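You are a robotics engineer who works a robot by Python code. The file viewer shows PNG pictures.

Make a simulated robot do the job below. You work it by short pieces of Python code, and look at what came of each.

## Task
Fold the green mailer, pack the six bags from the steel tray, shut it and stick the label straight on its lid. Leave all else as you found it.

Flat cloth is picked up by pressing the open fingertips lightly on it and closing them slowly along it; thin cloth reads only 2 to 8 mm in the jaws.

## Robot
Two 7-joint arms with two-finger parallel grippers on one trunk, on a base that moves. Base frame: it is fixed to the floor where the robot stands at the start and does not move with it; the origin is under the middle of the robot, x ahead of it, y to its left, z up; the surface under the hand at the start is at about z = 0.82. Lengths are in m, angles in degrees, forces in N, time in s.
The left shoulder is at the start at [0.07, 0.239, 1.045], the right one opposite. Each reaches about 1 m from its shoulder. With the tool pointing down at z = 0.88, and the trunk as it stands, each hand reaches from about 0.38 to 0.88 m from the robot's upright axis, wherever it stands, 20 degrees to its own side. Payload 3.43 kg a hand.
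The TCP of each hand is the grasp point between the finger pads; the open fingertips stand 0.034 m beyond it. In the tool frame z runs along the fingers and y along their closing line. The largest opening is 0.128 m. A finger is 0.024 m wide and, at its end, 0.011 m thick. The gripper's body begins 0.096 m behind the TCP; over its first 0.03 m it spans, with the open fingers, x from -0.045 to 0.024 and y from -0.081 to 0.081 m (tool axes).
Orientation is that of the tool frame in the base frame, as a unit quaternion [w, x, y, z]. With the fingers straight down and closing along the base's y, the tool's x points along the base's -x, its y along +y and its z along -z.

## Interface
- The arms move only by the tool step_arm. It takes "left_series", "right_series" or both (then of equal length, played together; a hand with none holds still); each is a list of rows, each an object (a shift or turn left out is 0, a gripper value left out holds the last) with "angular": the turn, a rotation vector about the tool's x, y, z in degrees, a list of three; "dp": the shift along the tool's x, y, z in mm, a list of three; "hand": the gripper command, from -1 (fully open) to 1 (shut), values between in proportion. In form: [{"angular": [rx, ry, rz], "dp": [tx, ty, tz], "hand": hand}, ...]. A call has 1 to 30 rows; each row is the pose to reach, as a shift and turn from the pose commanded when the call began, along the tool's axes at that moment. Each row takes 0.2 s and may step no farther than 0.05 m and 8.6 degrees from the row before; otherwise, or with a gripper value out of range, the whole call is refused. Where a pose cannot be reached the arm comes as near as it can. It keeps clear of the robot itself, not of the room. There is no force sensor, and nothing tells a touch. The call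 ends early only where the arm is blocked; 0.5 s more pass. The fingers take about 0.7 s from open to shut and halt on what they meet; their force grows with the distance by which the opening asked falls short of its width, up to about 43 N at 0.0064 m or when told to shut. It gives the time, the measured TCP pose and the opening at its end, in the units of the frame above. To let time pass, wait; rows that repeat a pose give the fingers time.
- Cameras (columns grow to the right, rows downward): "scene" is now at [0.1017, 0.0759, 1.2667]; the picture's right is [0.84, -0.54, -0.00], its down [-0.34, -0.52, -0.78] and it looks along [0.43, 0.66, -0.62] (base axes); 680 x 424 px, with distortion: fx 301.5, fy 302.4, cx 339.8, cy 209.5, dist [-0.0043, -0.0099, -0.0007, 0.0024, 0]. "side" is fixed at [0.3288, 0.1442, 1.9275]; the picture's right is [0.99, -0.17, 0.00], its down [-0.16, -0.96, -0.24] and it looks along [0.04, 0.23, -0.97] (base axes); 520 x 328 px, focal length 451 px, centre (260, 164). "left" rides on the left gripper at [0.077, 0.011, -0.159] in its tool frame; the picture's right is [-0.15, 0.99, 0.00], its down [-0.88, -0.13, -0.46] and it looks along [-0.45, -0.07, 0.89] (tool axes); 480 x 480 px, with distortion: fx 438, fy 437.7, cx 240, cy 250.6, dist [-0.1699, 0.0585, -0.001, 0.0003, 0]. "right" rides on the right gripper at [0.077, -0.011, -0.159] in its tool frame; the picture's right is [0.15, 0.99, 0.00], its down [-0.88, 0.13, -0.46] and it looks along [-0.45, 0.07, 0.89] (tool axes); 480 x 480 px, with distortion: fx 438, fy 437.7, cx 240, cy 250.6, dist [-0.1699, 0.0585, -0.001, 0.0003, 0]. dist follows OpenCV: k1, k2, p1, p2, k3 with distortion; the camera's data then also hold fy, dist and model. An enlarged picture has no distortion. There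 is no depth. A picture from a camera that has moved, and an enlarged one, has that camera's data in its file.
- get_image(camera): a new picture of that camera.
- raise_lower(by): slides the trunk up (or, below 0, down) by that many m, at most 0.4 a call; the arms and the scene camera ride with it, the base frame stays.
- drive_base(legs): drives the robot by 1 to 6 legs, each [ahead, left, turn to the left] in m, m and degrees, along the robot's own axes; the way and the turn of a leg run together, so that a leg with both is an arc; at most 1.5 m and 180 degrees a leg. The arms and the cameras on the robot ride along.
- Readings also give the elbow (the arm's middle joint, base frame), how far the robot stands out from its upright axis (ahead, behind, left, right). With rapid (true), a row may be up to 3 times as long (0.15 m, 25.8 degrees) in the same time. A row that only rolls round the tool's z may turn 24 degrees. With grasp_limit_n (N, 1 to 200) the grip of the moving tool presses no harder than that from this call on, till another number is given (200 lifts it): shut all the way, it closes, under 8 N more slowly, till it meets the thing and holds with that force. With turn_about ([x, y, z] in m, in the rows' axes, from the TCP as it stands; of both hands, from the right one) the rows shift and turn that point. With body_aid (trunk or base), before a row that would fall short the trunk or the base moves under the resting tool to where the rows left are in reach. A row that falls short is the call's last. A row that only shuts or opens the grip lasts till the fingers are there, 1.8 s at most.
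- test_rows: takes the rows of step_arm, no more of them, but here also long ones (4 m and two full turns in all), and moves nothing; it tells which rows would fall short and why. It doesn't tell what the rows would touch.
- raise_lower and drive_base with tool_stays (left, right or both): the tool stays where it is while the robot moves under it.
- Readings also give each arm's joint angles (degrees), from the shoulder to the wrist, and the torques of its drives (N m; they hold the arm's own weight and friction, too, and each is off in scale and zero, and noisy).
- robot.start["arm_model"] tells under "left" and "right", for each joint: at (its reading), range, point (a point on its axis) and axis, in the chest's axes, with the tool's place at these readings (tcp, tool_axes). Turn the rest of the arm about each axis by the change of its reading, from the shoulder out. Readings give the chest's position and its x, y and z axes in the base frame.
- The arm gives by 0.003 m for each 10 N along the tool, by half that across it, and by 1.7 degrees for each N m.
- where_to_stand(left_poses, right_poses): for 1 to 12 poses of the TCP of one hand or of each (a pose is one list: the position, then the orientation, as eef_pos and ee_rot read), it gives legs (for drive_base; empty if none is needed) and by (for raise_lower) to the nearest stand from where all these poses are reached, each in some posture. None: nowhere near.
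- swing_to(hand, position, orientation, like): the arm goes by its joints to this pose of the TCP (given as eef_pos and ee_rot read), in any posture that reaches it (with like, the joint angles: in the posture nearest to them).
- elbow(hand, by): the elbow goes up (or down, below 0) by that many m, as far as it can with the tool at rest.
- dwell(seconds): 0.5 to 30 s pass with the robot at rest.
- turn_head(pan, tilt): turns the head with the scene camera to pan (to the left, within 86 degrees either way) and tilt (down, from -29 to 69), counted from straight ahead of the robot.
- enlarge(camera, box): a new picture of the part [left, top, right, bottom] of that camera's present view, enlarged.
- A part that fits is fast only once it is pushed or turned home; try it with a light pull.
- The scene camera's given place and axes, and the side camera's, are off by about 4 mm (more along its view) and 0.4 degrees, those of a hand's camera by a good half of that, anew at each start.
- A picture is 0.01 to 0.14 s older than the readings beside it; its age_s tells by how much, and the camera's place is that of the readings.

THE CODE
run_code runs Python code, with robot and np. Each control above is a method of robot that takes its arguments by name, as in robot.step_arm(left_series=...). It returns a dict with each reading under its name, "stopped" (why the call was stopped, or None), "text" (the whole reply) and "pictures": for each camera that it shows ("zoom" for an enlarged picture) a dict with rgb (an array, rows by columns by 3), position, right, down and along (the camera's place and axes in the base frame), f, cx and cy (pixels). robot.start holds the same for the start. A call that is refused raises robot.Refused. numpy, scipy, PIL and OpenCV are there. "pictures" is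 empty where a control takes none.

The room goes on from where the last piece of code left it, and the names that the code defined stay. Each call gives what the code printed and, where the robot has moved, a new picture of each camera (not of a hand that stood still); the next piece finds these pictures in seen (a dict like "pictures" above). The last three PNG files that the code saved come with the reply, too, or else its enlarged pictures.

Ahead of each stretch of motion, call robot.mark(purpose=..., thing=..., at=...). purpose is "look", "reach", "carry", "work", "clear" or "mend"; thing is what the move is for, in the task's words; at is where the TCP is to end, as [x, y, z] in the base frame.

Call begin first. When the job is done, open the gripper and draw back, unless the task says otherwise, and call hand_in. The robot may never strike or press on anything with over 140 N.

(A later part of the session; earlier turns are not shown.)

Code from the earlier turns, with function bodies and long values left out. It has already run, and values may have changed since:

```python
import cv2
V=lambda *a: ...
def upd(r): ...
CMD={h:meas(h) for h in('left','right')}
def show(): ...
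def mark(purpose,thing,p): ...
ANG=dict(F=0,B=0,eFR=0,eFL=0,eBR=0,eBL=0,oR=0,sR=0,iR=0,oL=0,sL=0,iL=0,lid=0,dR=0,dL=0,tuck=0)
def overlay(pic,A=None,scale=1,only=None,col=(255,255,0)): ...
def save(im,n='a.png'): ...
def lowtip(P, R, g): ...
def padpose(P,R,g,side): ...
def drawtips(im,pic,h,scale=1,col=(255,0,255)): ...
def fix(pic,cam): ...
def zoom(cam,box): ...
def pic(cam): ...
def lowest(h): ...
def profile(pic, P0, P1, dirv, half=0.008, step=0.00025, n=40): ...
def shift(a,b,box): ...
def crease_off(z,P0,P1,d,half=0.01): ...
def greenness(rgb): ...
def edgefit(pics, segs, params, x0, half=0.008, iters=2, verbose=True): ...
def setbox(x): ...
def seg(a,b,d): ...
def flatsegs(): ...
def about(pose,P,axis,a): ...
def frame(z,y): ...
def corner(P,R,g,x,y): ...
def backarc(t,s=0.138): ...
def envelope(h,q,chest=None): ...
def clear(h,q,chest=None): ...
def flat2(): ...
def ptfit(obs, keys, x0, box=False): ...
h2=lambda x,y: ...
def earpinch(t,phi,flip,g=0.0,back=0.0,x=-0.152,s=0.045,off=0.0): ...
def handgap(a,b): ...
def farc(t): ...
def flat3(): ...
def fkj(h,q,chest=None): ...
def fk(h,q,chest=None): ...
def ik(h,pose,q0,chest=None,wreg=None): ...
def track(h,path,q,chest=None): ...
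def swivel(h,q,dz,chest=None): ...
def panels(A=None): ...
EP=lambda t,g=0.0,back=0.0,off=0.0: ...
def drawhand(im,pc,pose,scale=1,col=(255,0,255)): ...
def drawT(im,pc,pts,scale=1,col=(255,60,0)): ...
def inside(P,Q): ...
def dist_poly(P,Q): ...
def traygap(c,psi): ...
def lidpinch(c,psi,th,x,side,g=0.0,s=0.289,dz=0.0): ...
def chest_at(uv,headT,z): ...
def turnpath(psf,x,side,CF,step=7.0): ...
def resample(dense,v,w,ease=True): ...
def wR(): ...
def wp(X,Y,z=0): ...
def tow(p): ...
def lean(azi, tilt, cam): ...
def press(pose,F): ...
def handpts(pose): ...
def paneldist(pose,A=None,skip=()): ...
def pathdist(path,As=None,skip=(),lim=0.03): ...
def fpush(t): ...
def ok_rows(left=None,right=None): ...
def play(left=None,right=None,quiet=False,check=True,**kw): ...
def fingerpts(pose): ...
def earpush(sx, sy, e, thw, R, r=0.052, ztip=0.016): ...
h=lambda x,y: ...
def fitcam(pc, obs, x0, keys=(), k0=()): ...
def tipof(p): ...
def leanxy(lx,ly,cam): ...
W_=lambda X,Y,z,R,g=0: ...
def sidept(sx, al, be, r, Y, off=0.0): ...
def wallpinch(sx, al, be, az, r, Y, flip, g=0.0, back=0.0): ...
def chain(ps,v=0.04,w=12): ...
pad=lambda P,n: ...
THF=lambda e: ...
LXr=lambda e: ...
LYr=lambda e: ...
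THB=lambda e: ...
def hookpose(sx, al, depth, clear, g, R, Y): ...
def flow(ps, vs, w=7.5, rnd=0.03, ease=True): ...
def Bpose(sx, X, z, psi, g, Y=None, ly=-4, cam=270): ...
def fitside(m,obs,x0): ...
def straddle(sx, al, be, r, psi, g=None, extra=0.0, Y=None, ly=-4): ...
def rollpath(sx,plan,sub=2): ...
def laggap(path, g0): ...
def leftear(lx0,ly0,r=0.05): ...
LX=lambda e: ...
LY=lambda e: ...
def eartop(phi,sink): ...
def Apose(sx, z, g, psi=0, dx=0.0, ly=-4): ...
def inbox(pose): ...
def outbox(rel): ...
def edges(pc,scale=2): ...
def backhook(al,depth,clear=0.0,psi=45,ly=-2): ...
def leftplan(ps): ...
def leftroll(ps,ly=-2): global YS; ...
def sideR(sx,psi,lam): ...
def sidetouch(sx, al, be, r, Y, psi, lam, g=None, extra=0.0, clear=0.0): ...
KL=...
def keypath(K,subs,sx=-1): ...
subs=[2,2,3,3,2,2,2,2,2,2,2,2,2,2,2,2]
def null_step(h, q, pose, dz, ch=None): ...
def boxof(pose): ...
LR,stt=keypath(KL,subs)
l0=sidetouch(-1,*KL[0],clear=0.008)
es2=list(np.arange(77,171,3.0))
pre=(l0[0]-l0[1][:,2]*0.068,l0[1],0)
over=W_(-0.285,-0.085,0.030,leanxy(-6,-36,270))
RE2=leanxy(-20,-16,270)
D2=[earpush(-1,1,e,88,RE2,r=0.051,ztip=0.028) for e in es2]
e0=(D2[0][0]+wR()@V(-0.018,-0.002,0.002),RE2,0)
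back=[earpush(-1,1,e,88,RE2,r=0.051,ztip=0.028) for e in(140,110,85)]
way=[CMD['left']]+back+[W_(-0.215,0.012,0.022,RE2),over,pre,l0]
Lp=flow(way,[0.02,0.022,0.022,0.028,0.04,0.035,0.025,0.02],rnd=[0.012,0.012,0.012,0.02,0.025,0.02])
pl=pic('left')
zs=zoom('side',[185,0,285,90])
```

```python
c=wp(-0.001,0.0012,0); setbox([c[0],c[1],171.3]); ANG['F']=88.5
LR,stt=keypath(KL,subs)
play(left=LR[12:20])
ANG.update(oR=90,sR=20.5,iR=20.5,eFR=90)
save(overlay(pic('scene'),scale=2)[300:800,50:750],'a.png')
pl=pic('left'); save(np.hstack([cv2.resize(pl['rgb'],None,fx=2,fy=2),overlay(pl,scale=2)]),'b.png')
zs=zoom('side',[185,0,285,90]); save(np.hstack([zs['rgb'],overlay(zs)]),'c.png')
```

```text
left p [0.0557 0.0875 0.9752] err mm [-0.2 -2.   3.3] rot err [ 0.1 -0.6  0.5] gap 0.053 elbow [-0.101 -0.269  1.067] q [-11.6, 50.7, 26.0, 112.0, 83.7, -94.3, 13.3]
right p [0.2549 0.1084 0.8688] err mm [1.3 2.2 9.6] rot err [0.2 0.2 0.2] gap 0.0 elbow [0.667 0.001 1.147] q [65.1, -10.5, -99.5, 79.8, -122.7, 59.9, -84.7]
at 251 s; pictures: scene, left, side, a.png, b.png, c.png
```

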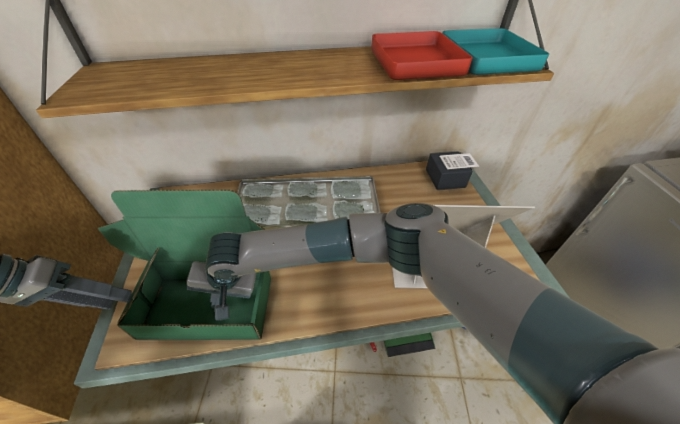

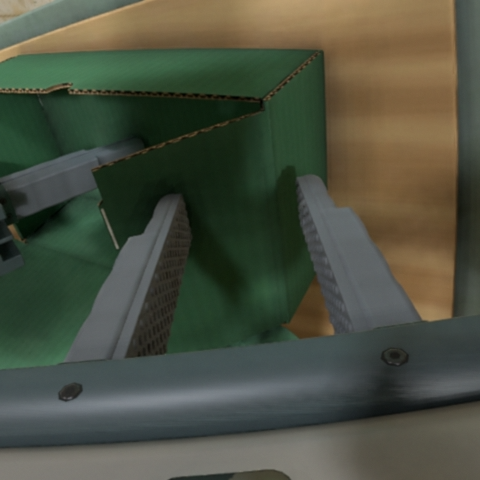

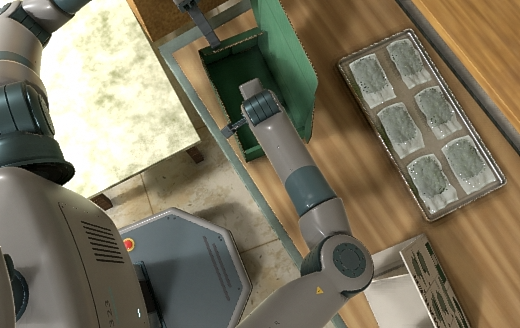

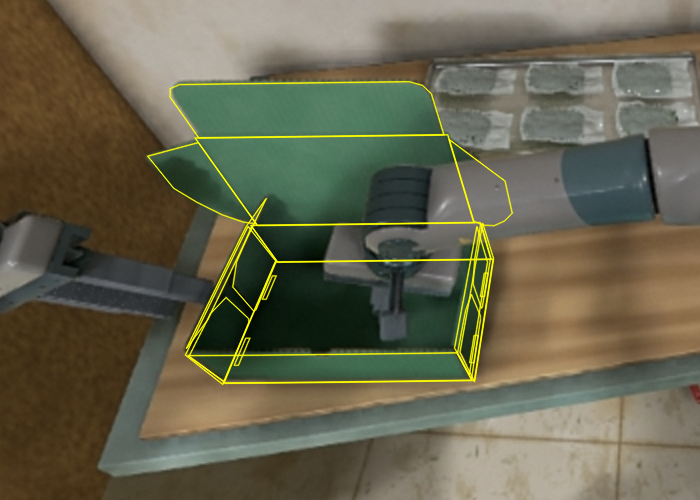

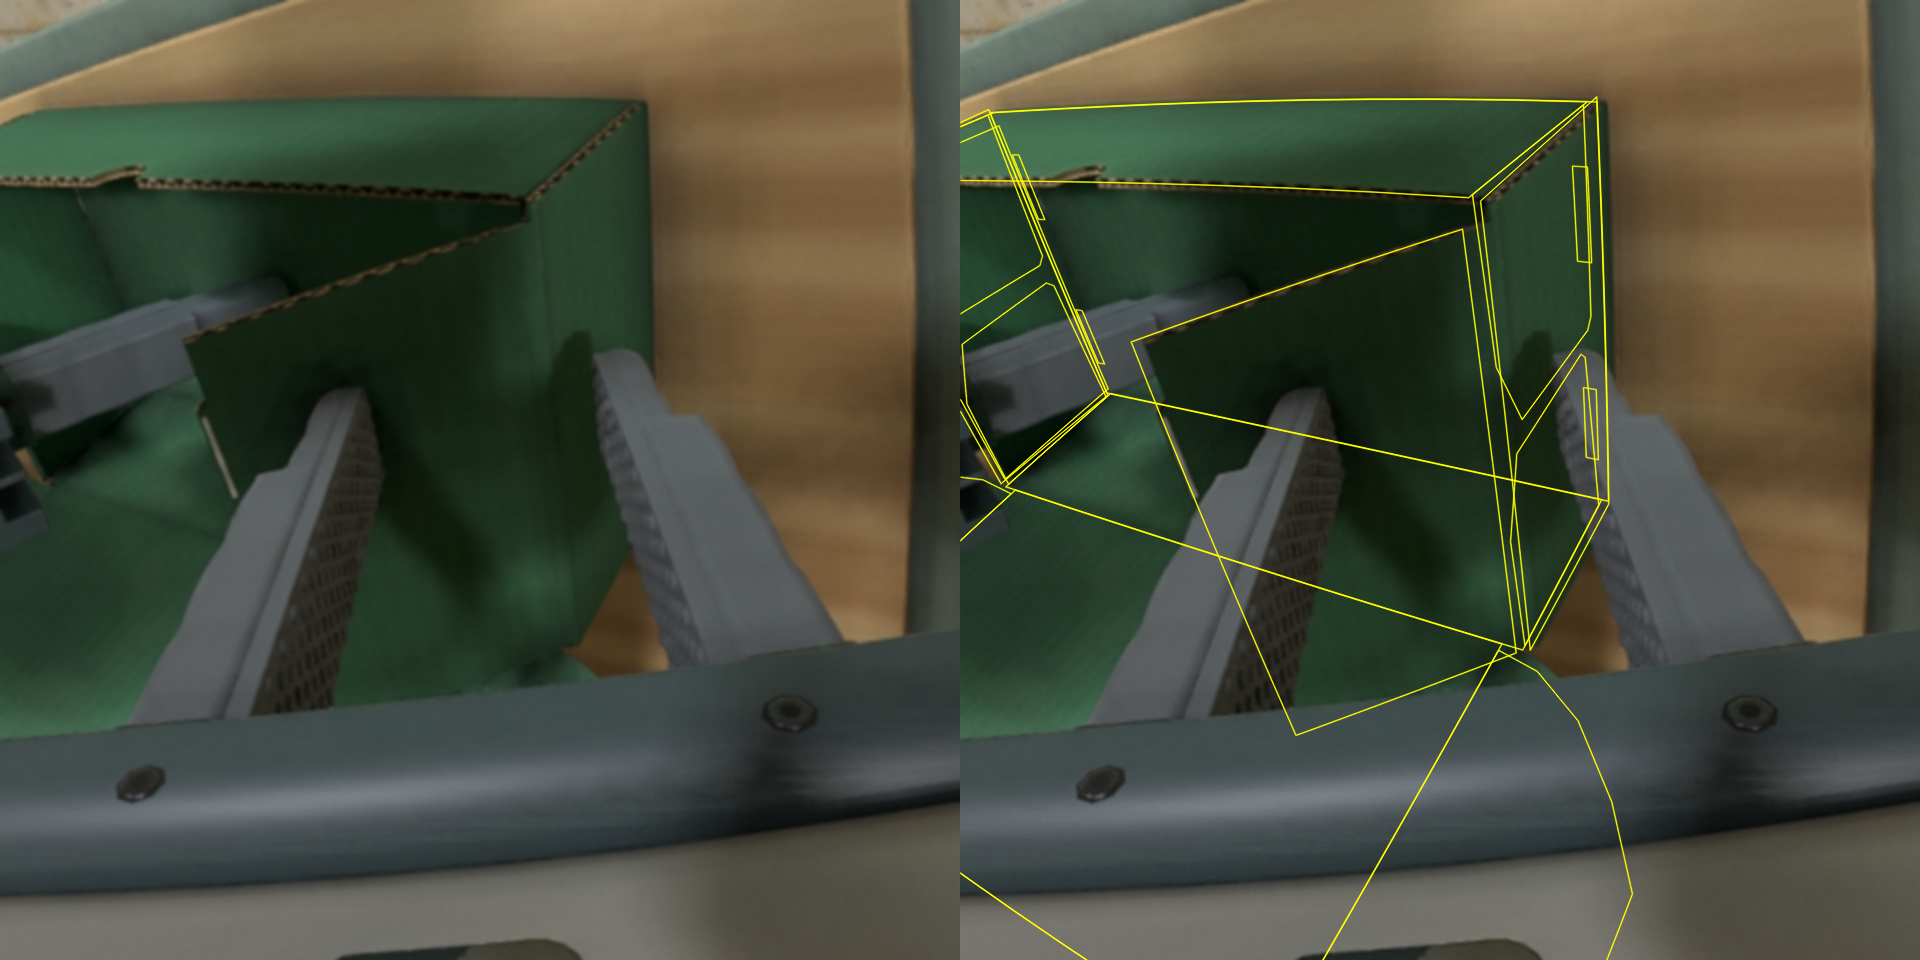

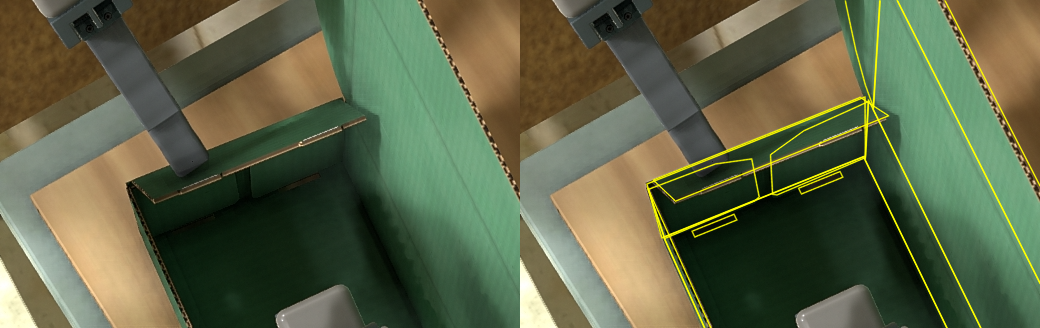

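```python
seg=LR[20:31]; gs=[p[2] for p in seg]; print(np.round(gs,4))
gl=[0.062,0.062,0.062,0.062,0.062,0.0585,0.0585,0.055,0.055,0.052,0.052]
play(left=[(p[0],p[1],g) for p,g in zip(seg,gl)])
ANG.update(oR=88,sR=66,iR=66)
save(overlay(pic('scene'),scale=2)[300:800,50:750],'a.png')
pl=pic('left'); save(np.hstack([cv2.resize(pl['rgb'],None,fx=2,fy=2),overlay(pl,scale=2)]),'b.png')
```

```text
[0.06   0.0612 0.0624 0.0602 0.0579 0.0564 0.0549 0.0535 0.0521 0.0511 0.0502]
left p [0.091  0.0912 0.9156] err mm [1.6 0.1 1.5] rot err [ 0.1 -0.4  0.1] gap 0.0522 elbow [-0.096 -0.217  1.073] q [-1.8, 53.6, 1.9, 118.3, 62.4, -97.8, 24.8]
right p [0.2549 0.1084 0.8688] err mm [1.3 2.2 9.6] rot err [0.2 0.2 0.2] gap 0.0 elbow [0.669 0.005 1.146] q [65.1, -10.5, -99.5, 79.8, -122.7, 59.9, -84.7]
at 254 s; pictures: scene, left, side, a.png, b.png
```

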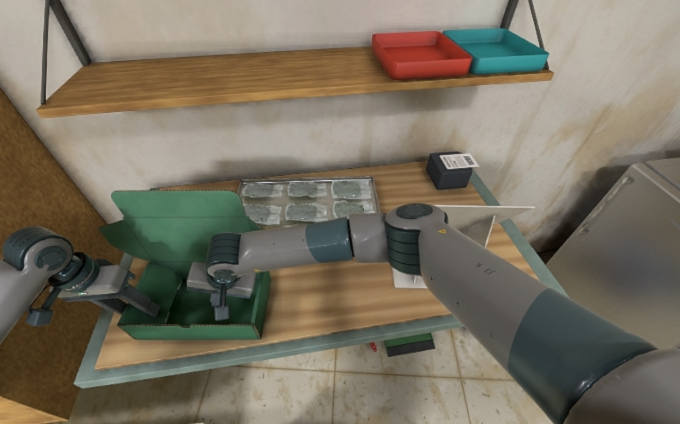

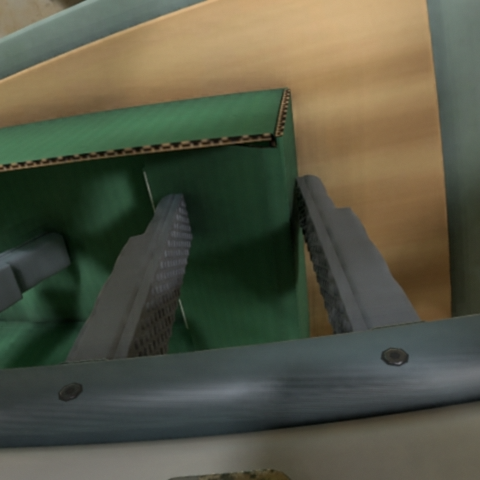

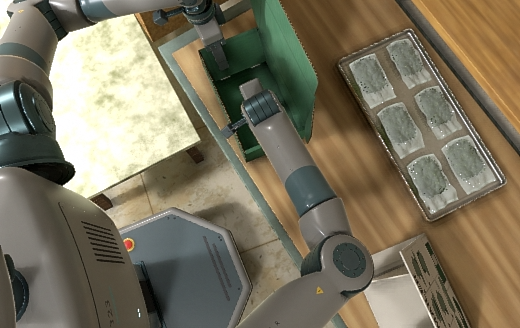

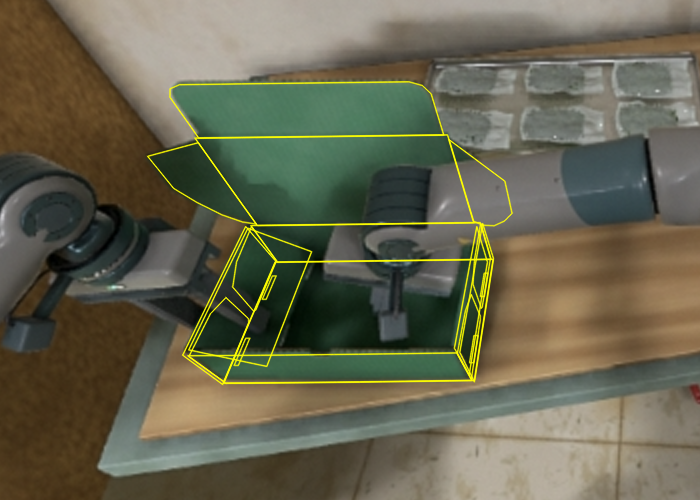

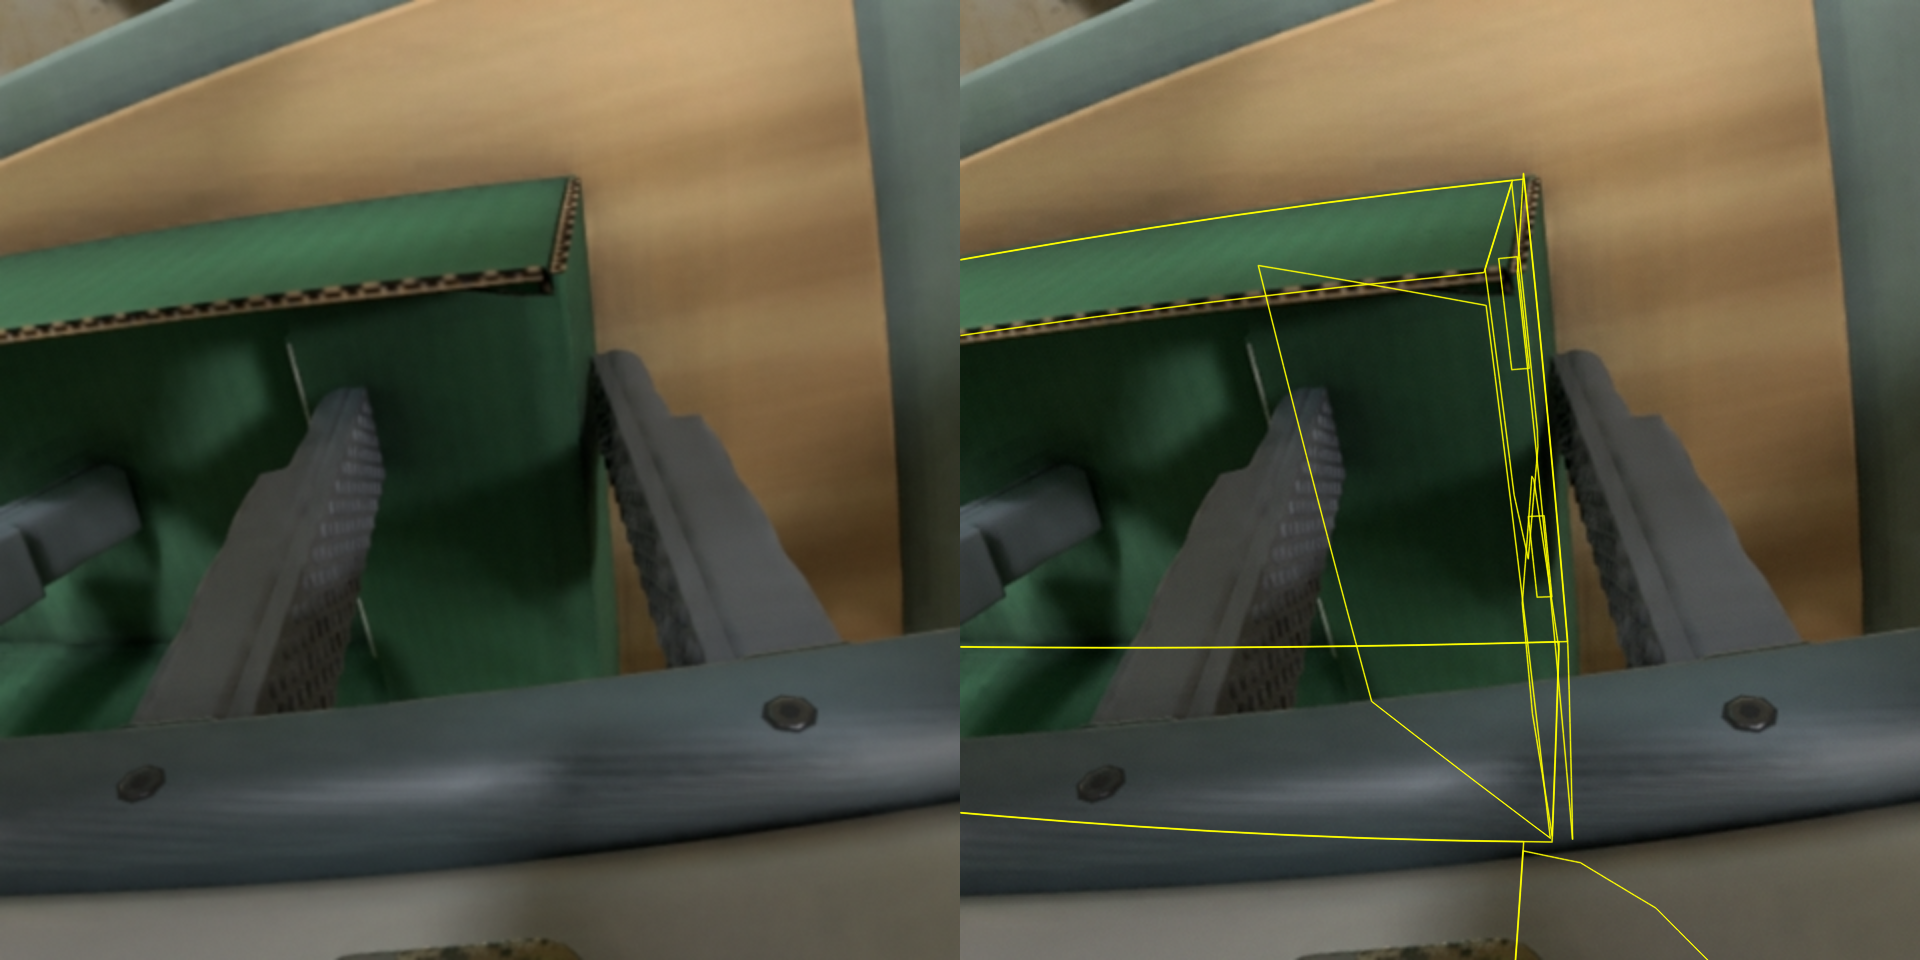

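```python
c=wp(-0.002,0.0,0); setbox([c[0],c[1],171.3]); LR,stt=keypath(KL,subs); YS=-0.035
seg=LR[31:]+[Apose(-1,z,g) for z,g in[(0.015,0.028),(0.015,0.021),(0.0155,0.014),(0.0155,0.0095)]]
gl=[0.052,0.048,0.0445,0.040,0.036,0.028,0.021,0.014]
Lp=[(p[0],p[1],g) for p,g in zip(seg,gl)]; Lp+=[(Lp[-1][0],Lp[-1][1],0.0)]*2
play(left=Lp)
z0=zoom('left',[200,70,290,160])
save(pic('left')['rgb'],'b.png'); save(z0['rgb'],'a.png')
```

```text
left p [0.0737 0.0944 0.8901] err mm [-0.9 -0.6  5.7] rot err [0.2 0.  0.2] gap 0.0087 elbow [-0.095 -0.211  1.069] q [0.0, 53.2, -4.3, 117.0, 53.0, -98.9, 25.2]
right p [0.2549 0.1084 0.8688] err mm [1.3 2.2 9.6] rot err [0.3 0.1 0.2] gap 0.0 elbow [0.665 0.004 1.148] q [65.0, -10.6, -99.5, 79.6, -122.7, 59.8, -84.7]
at 256 s; pictures: scene, left, side, b.png, a.png
```

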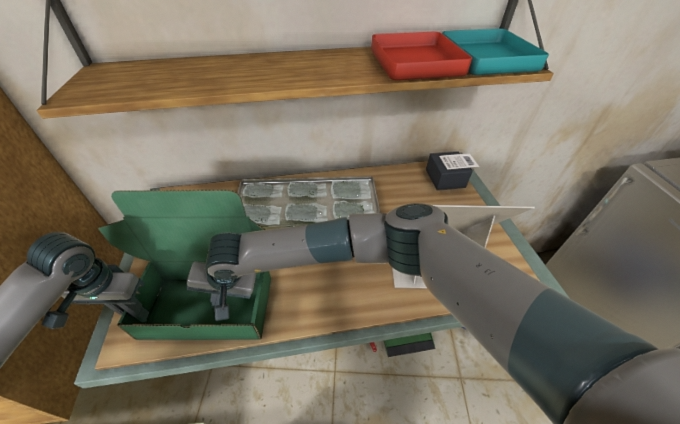

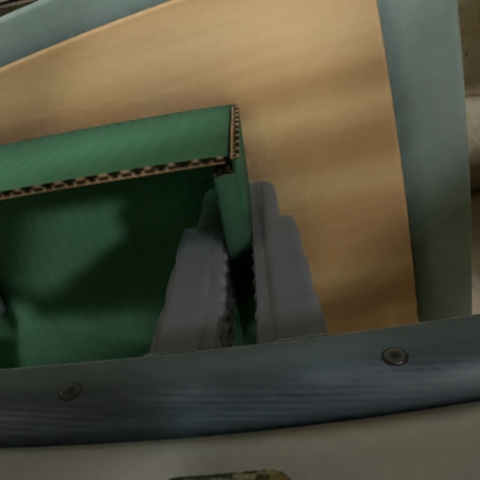

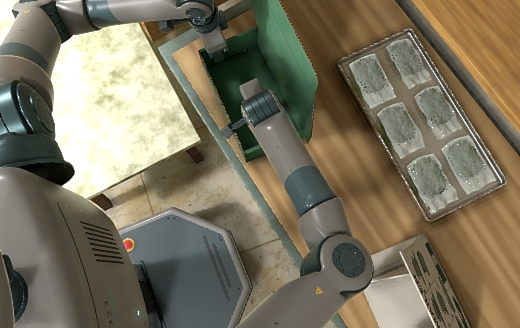

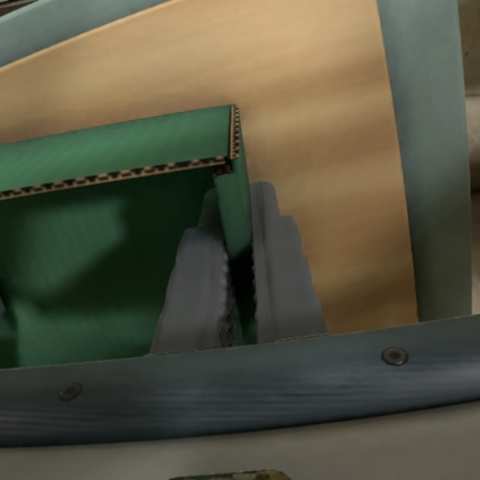

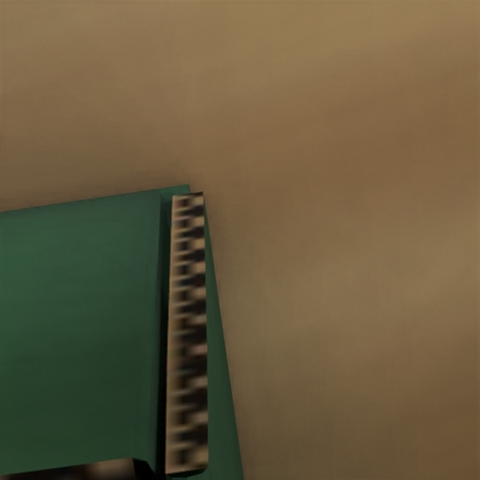

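```python
z0=zoom('left',[185,135,265,215]); zc0=zoom('scene',[105,300,150,345])
p=CMD['left']
r=play(left=[p,(p[0]+V(0,0,-0.005),p[1],0),(p[0]+V(0,0,-0.009),p[1],0)],grasp_limit_n=15)
z1=zoom('left',[185,135,265,215]); zc1=zoom('scene',[105,300,150,345])
save(np.hstack([z0['rgb'],z1['rgb']]),'a.png'); save(np.hstack([zc0['rgb'],zc1['rgb']]),'b.png')
ANG.update(oR=90,sR=90,iR=90,eFR=90,eBR=90)
pr=zoom('right',[380,180,480,330]); save(np.hstack([pr['rgb'],overlay(pr)]),'c.png')
```

```text
left p [0.0752 0.0952 0.8841] err mm [0.6 0.2 8.7] rot err [0.7 0.2 0.1] gap 0.0093 elbow [-0.09  -0.215  1.068] q [-0.2, 53.0, -4.7, 116.7, 52.2, -98.1, 24.9]
right p [0.255  0.1083 0.8688] err mm [1.4 2.  9.6] rot err [0.4 0.1 0.1] gap 0.0 elbow [0.665 0.005 1.148] q [65.0, -10.6, -99.5, 79.5, -122.8, 59.7, -84.8]
at 257 s; pictures: scene, left, side, a.png, b.png, c.png
```

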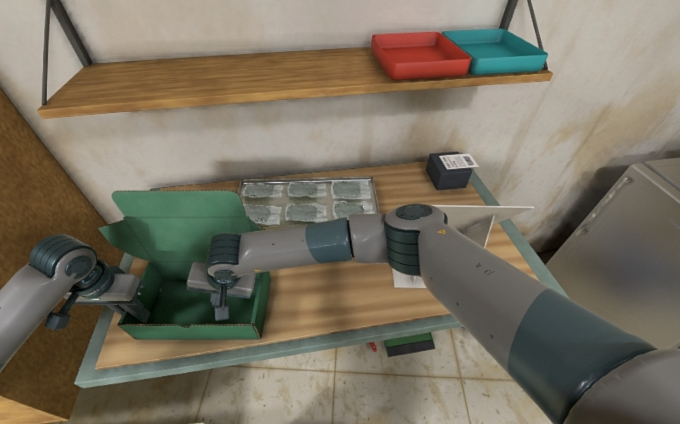

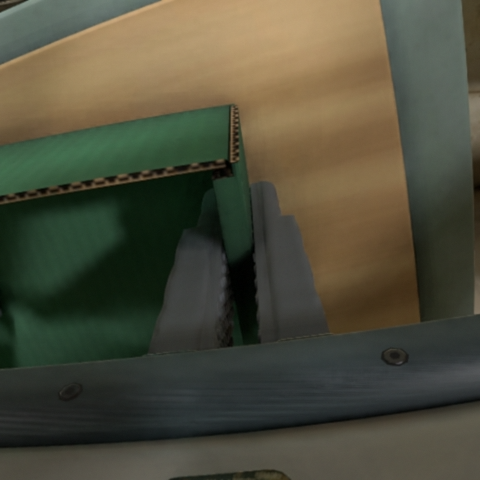

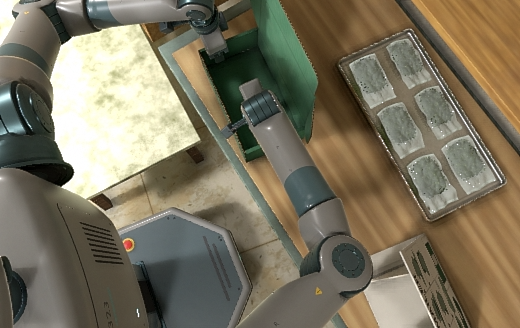

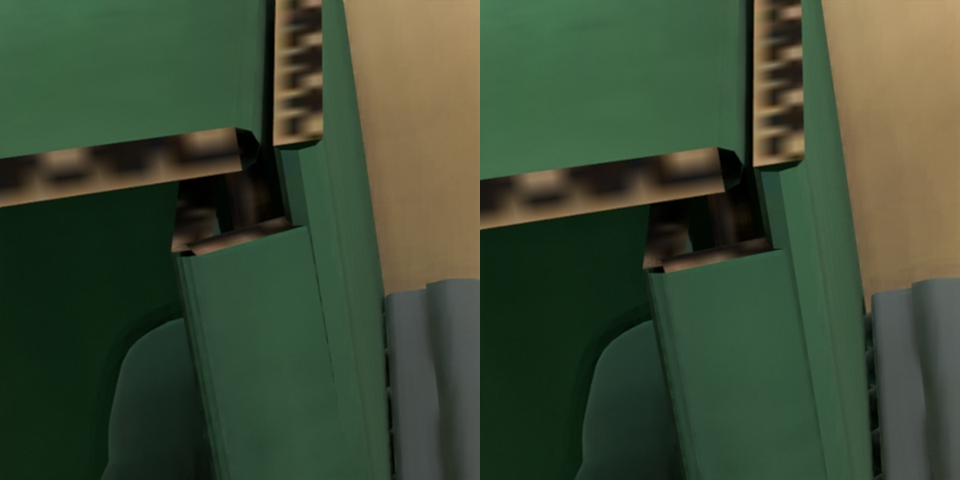

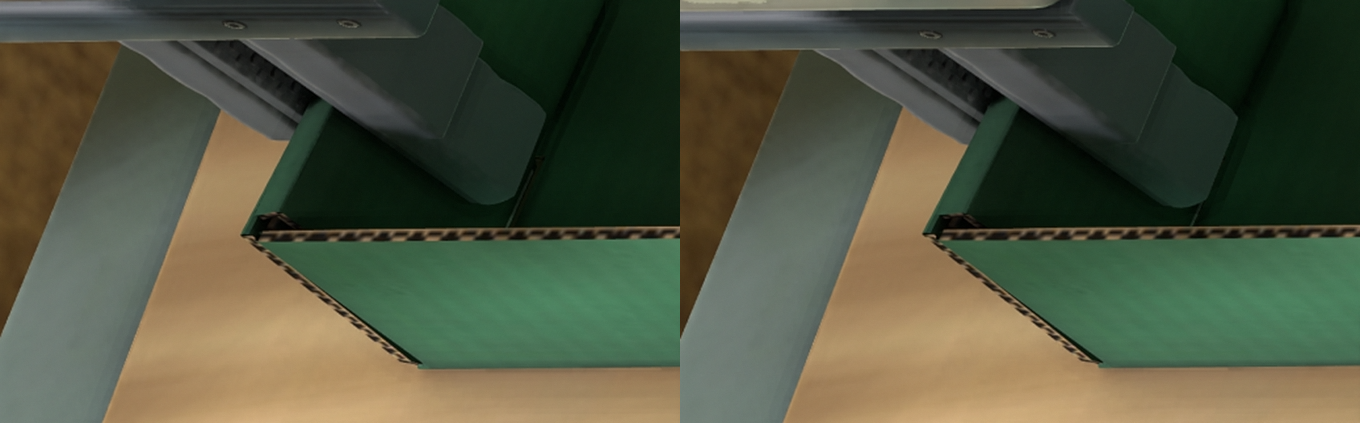

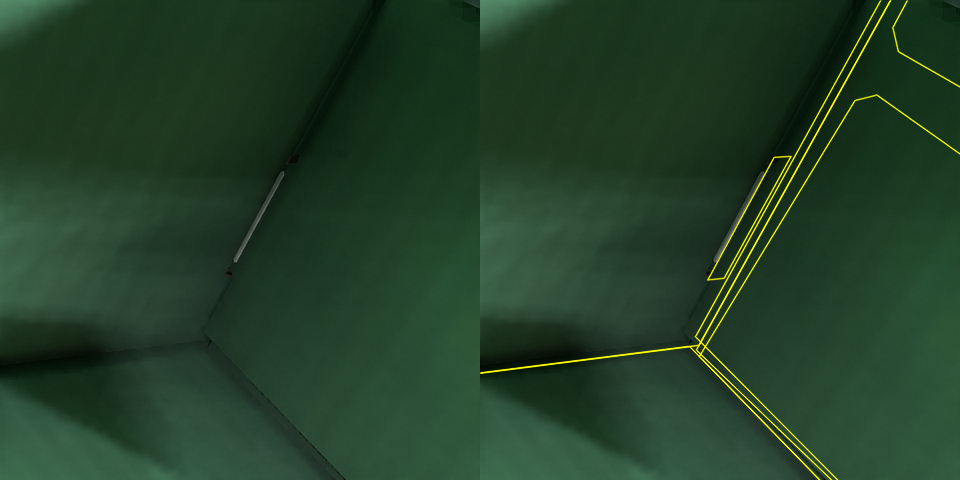

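```python
def bright(im,g=0.55,k=1.0): return np.clip(255*k*(im/255.)**g,0,255).astype(np.uint8)
za=zoom('right',[425,215,480,295]); zb=zoom('scene',[130,295,165,330]); zc=zoom('side',[205,25,265,70])
save(cv2.resize(bright(za['rgb']),None,fx=2,fy=2,interpolation=cv2.INTER_CUBIC),'a.png'); save(bright(zb['rgb']),'b.png')
zd=zoom('side',[235,130,300,175]); save(np.hstack([bright(zc['rgb']),bright(zd['rgb'])]),'c.png')
```

```text
at 257 s; pictures: a.png, b.png, c.png
```

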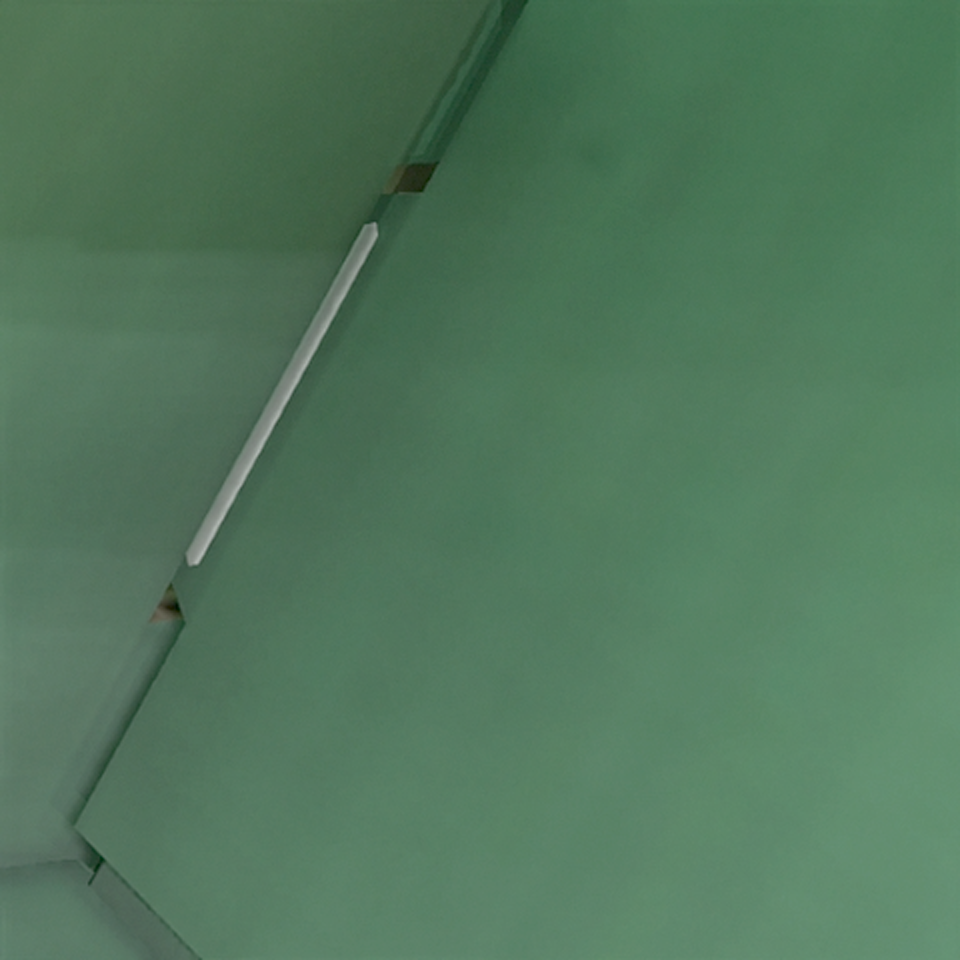

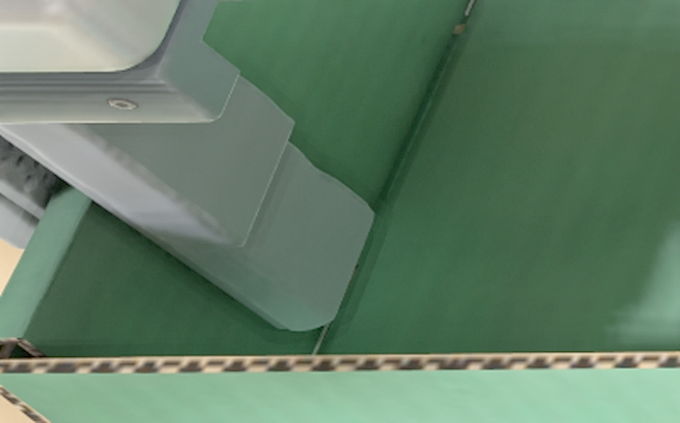

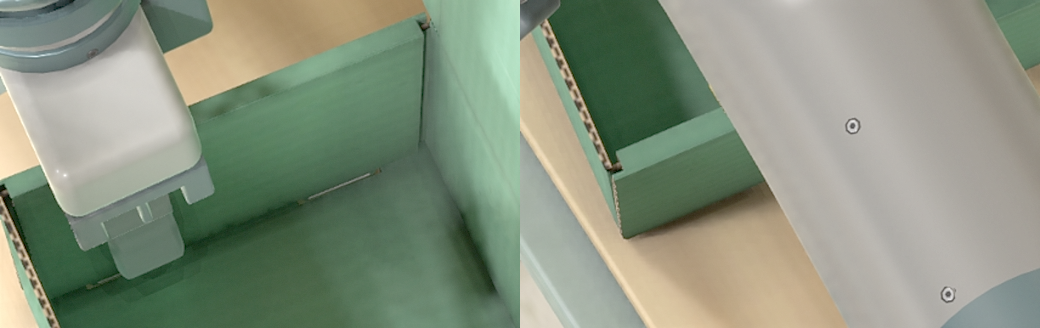

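```python
zs=zoom('side',[330,20,520,230]); save(cv2.resize(zs['rgb'],None,fx=2.4,fy=2.4,interpolation=cv2.INTER_CUBIC),'a.png')
zc=zoom('scene',[235,170,385,235]); save(cv2.resize(zc['rgb'],None,fx=2,fy=2,interpolation=cv2.INTER_CUBIC),'b.png')
zl=zoom('scene',[415,140,495,195]); save(cv2.resize(zl['rgb'],None,fx=2,fy=2,interpolation=cv2.INTER_CUBIC),'c.png')
```

```text
at 257 s; pictures: a.png, b.png, c.png
```

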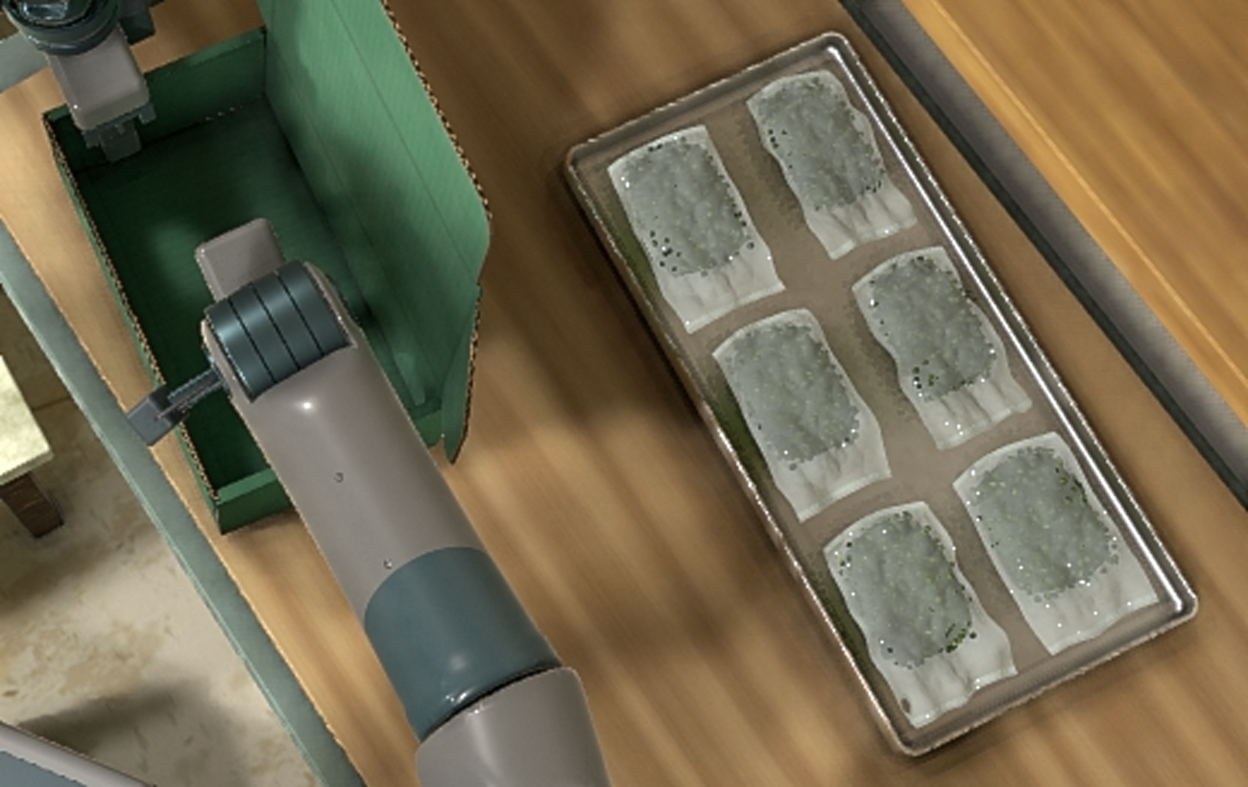

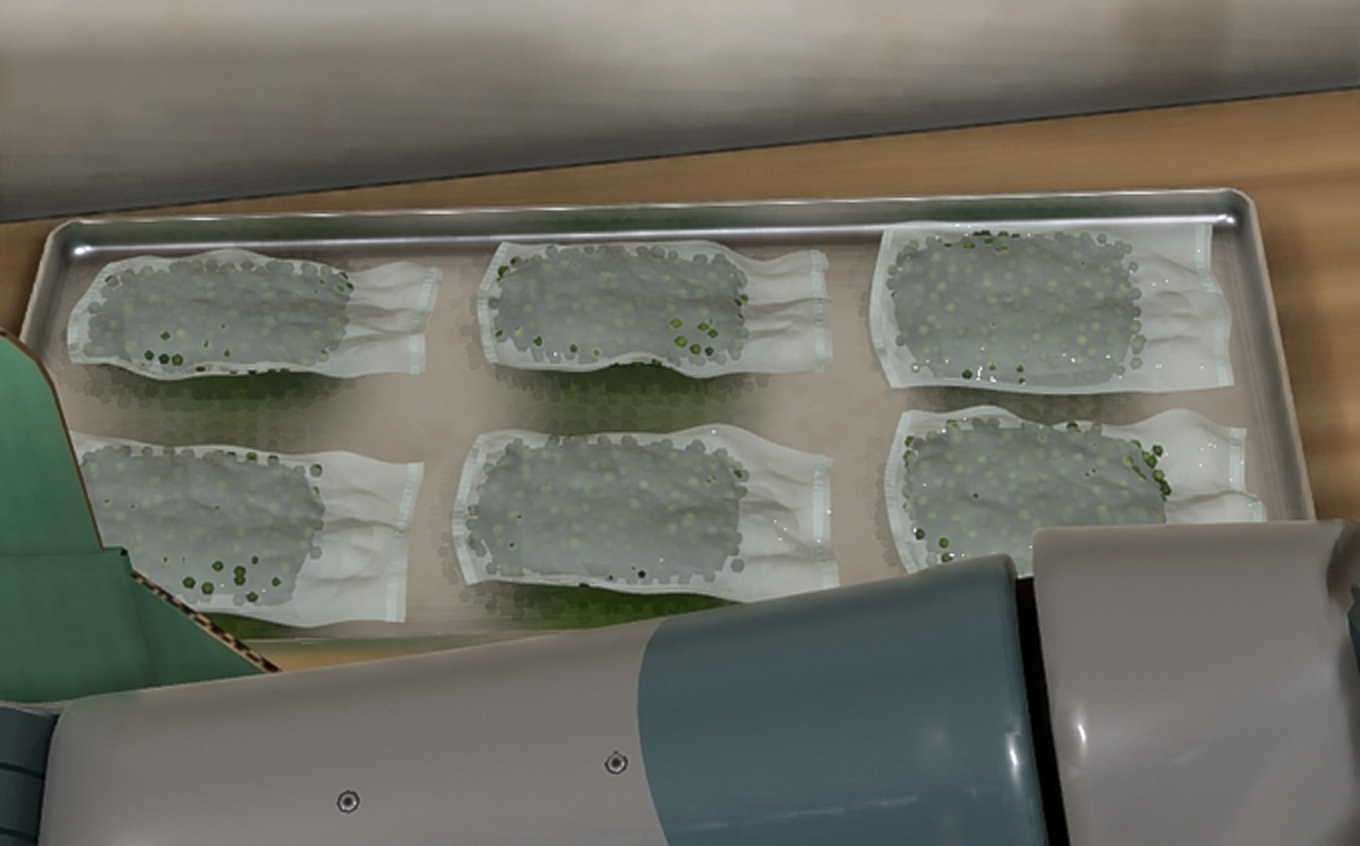

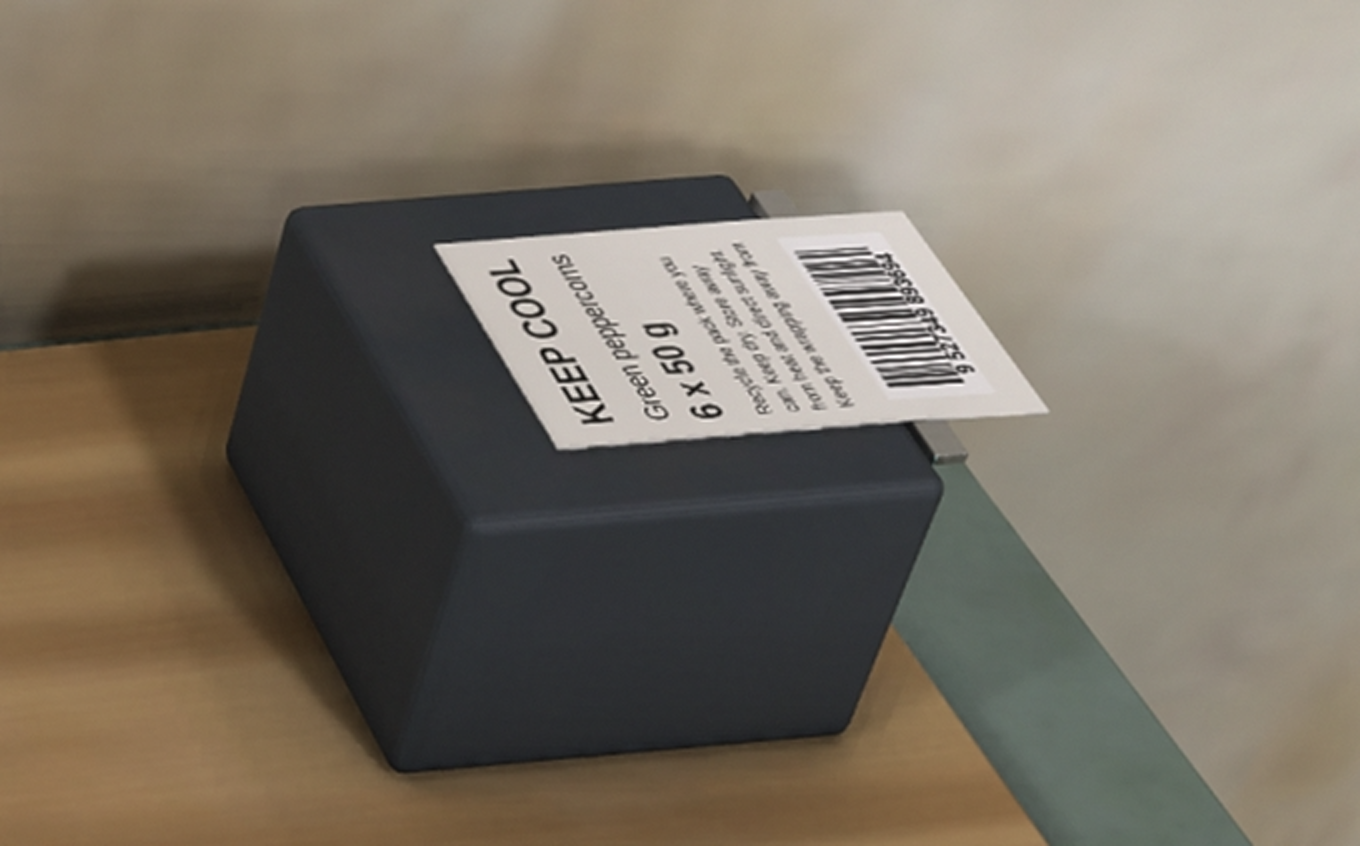

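```python
ps=pic('scene'); pd=pic('side'); pl=pic('left'); pr=pic('right')
save(cv2.resize(ps['rgb'],None,fx=2,fy=2,interpolation=cv2.INTER_CUBIC),'a.png')
save(cv2.resize(pd['rgb'],None,fx=2.5,fy=2.5,interpolation=cv2.INTER_CUBIC),'b.png')
save(np.hstack([pl['rgb'],pr['rgb']]),'c.png')
show()
```

```text
left p [0.0752 0.0952 0.8841] err mm [0.6 0.2 8.7] rot err [0.7 0.2 0.1] gap 0.0093 elbow [-0.09  -0.215  1.068] q [-0.2, 53.0, -4.7, 116.7, 52.2, -98.1, 24.9]
right p [0.255  0.1083 0.8688] err mm [1.4 2.  9.6] rot err [0.4 0.1 0.1] gap 0.0 elbow [0.665 0.005 1.148] q [65.0, -10.6, -99.5, 79.5, -122.8, 59.7, -84.8]
at 257 s; pictures: a.png, b.png, c.png
```

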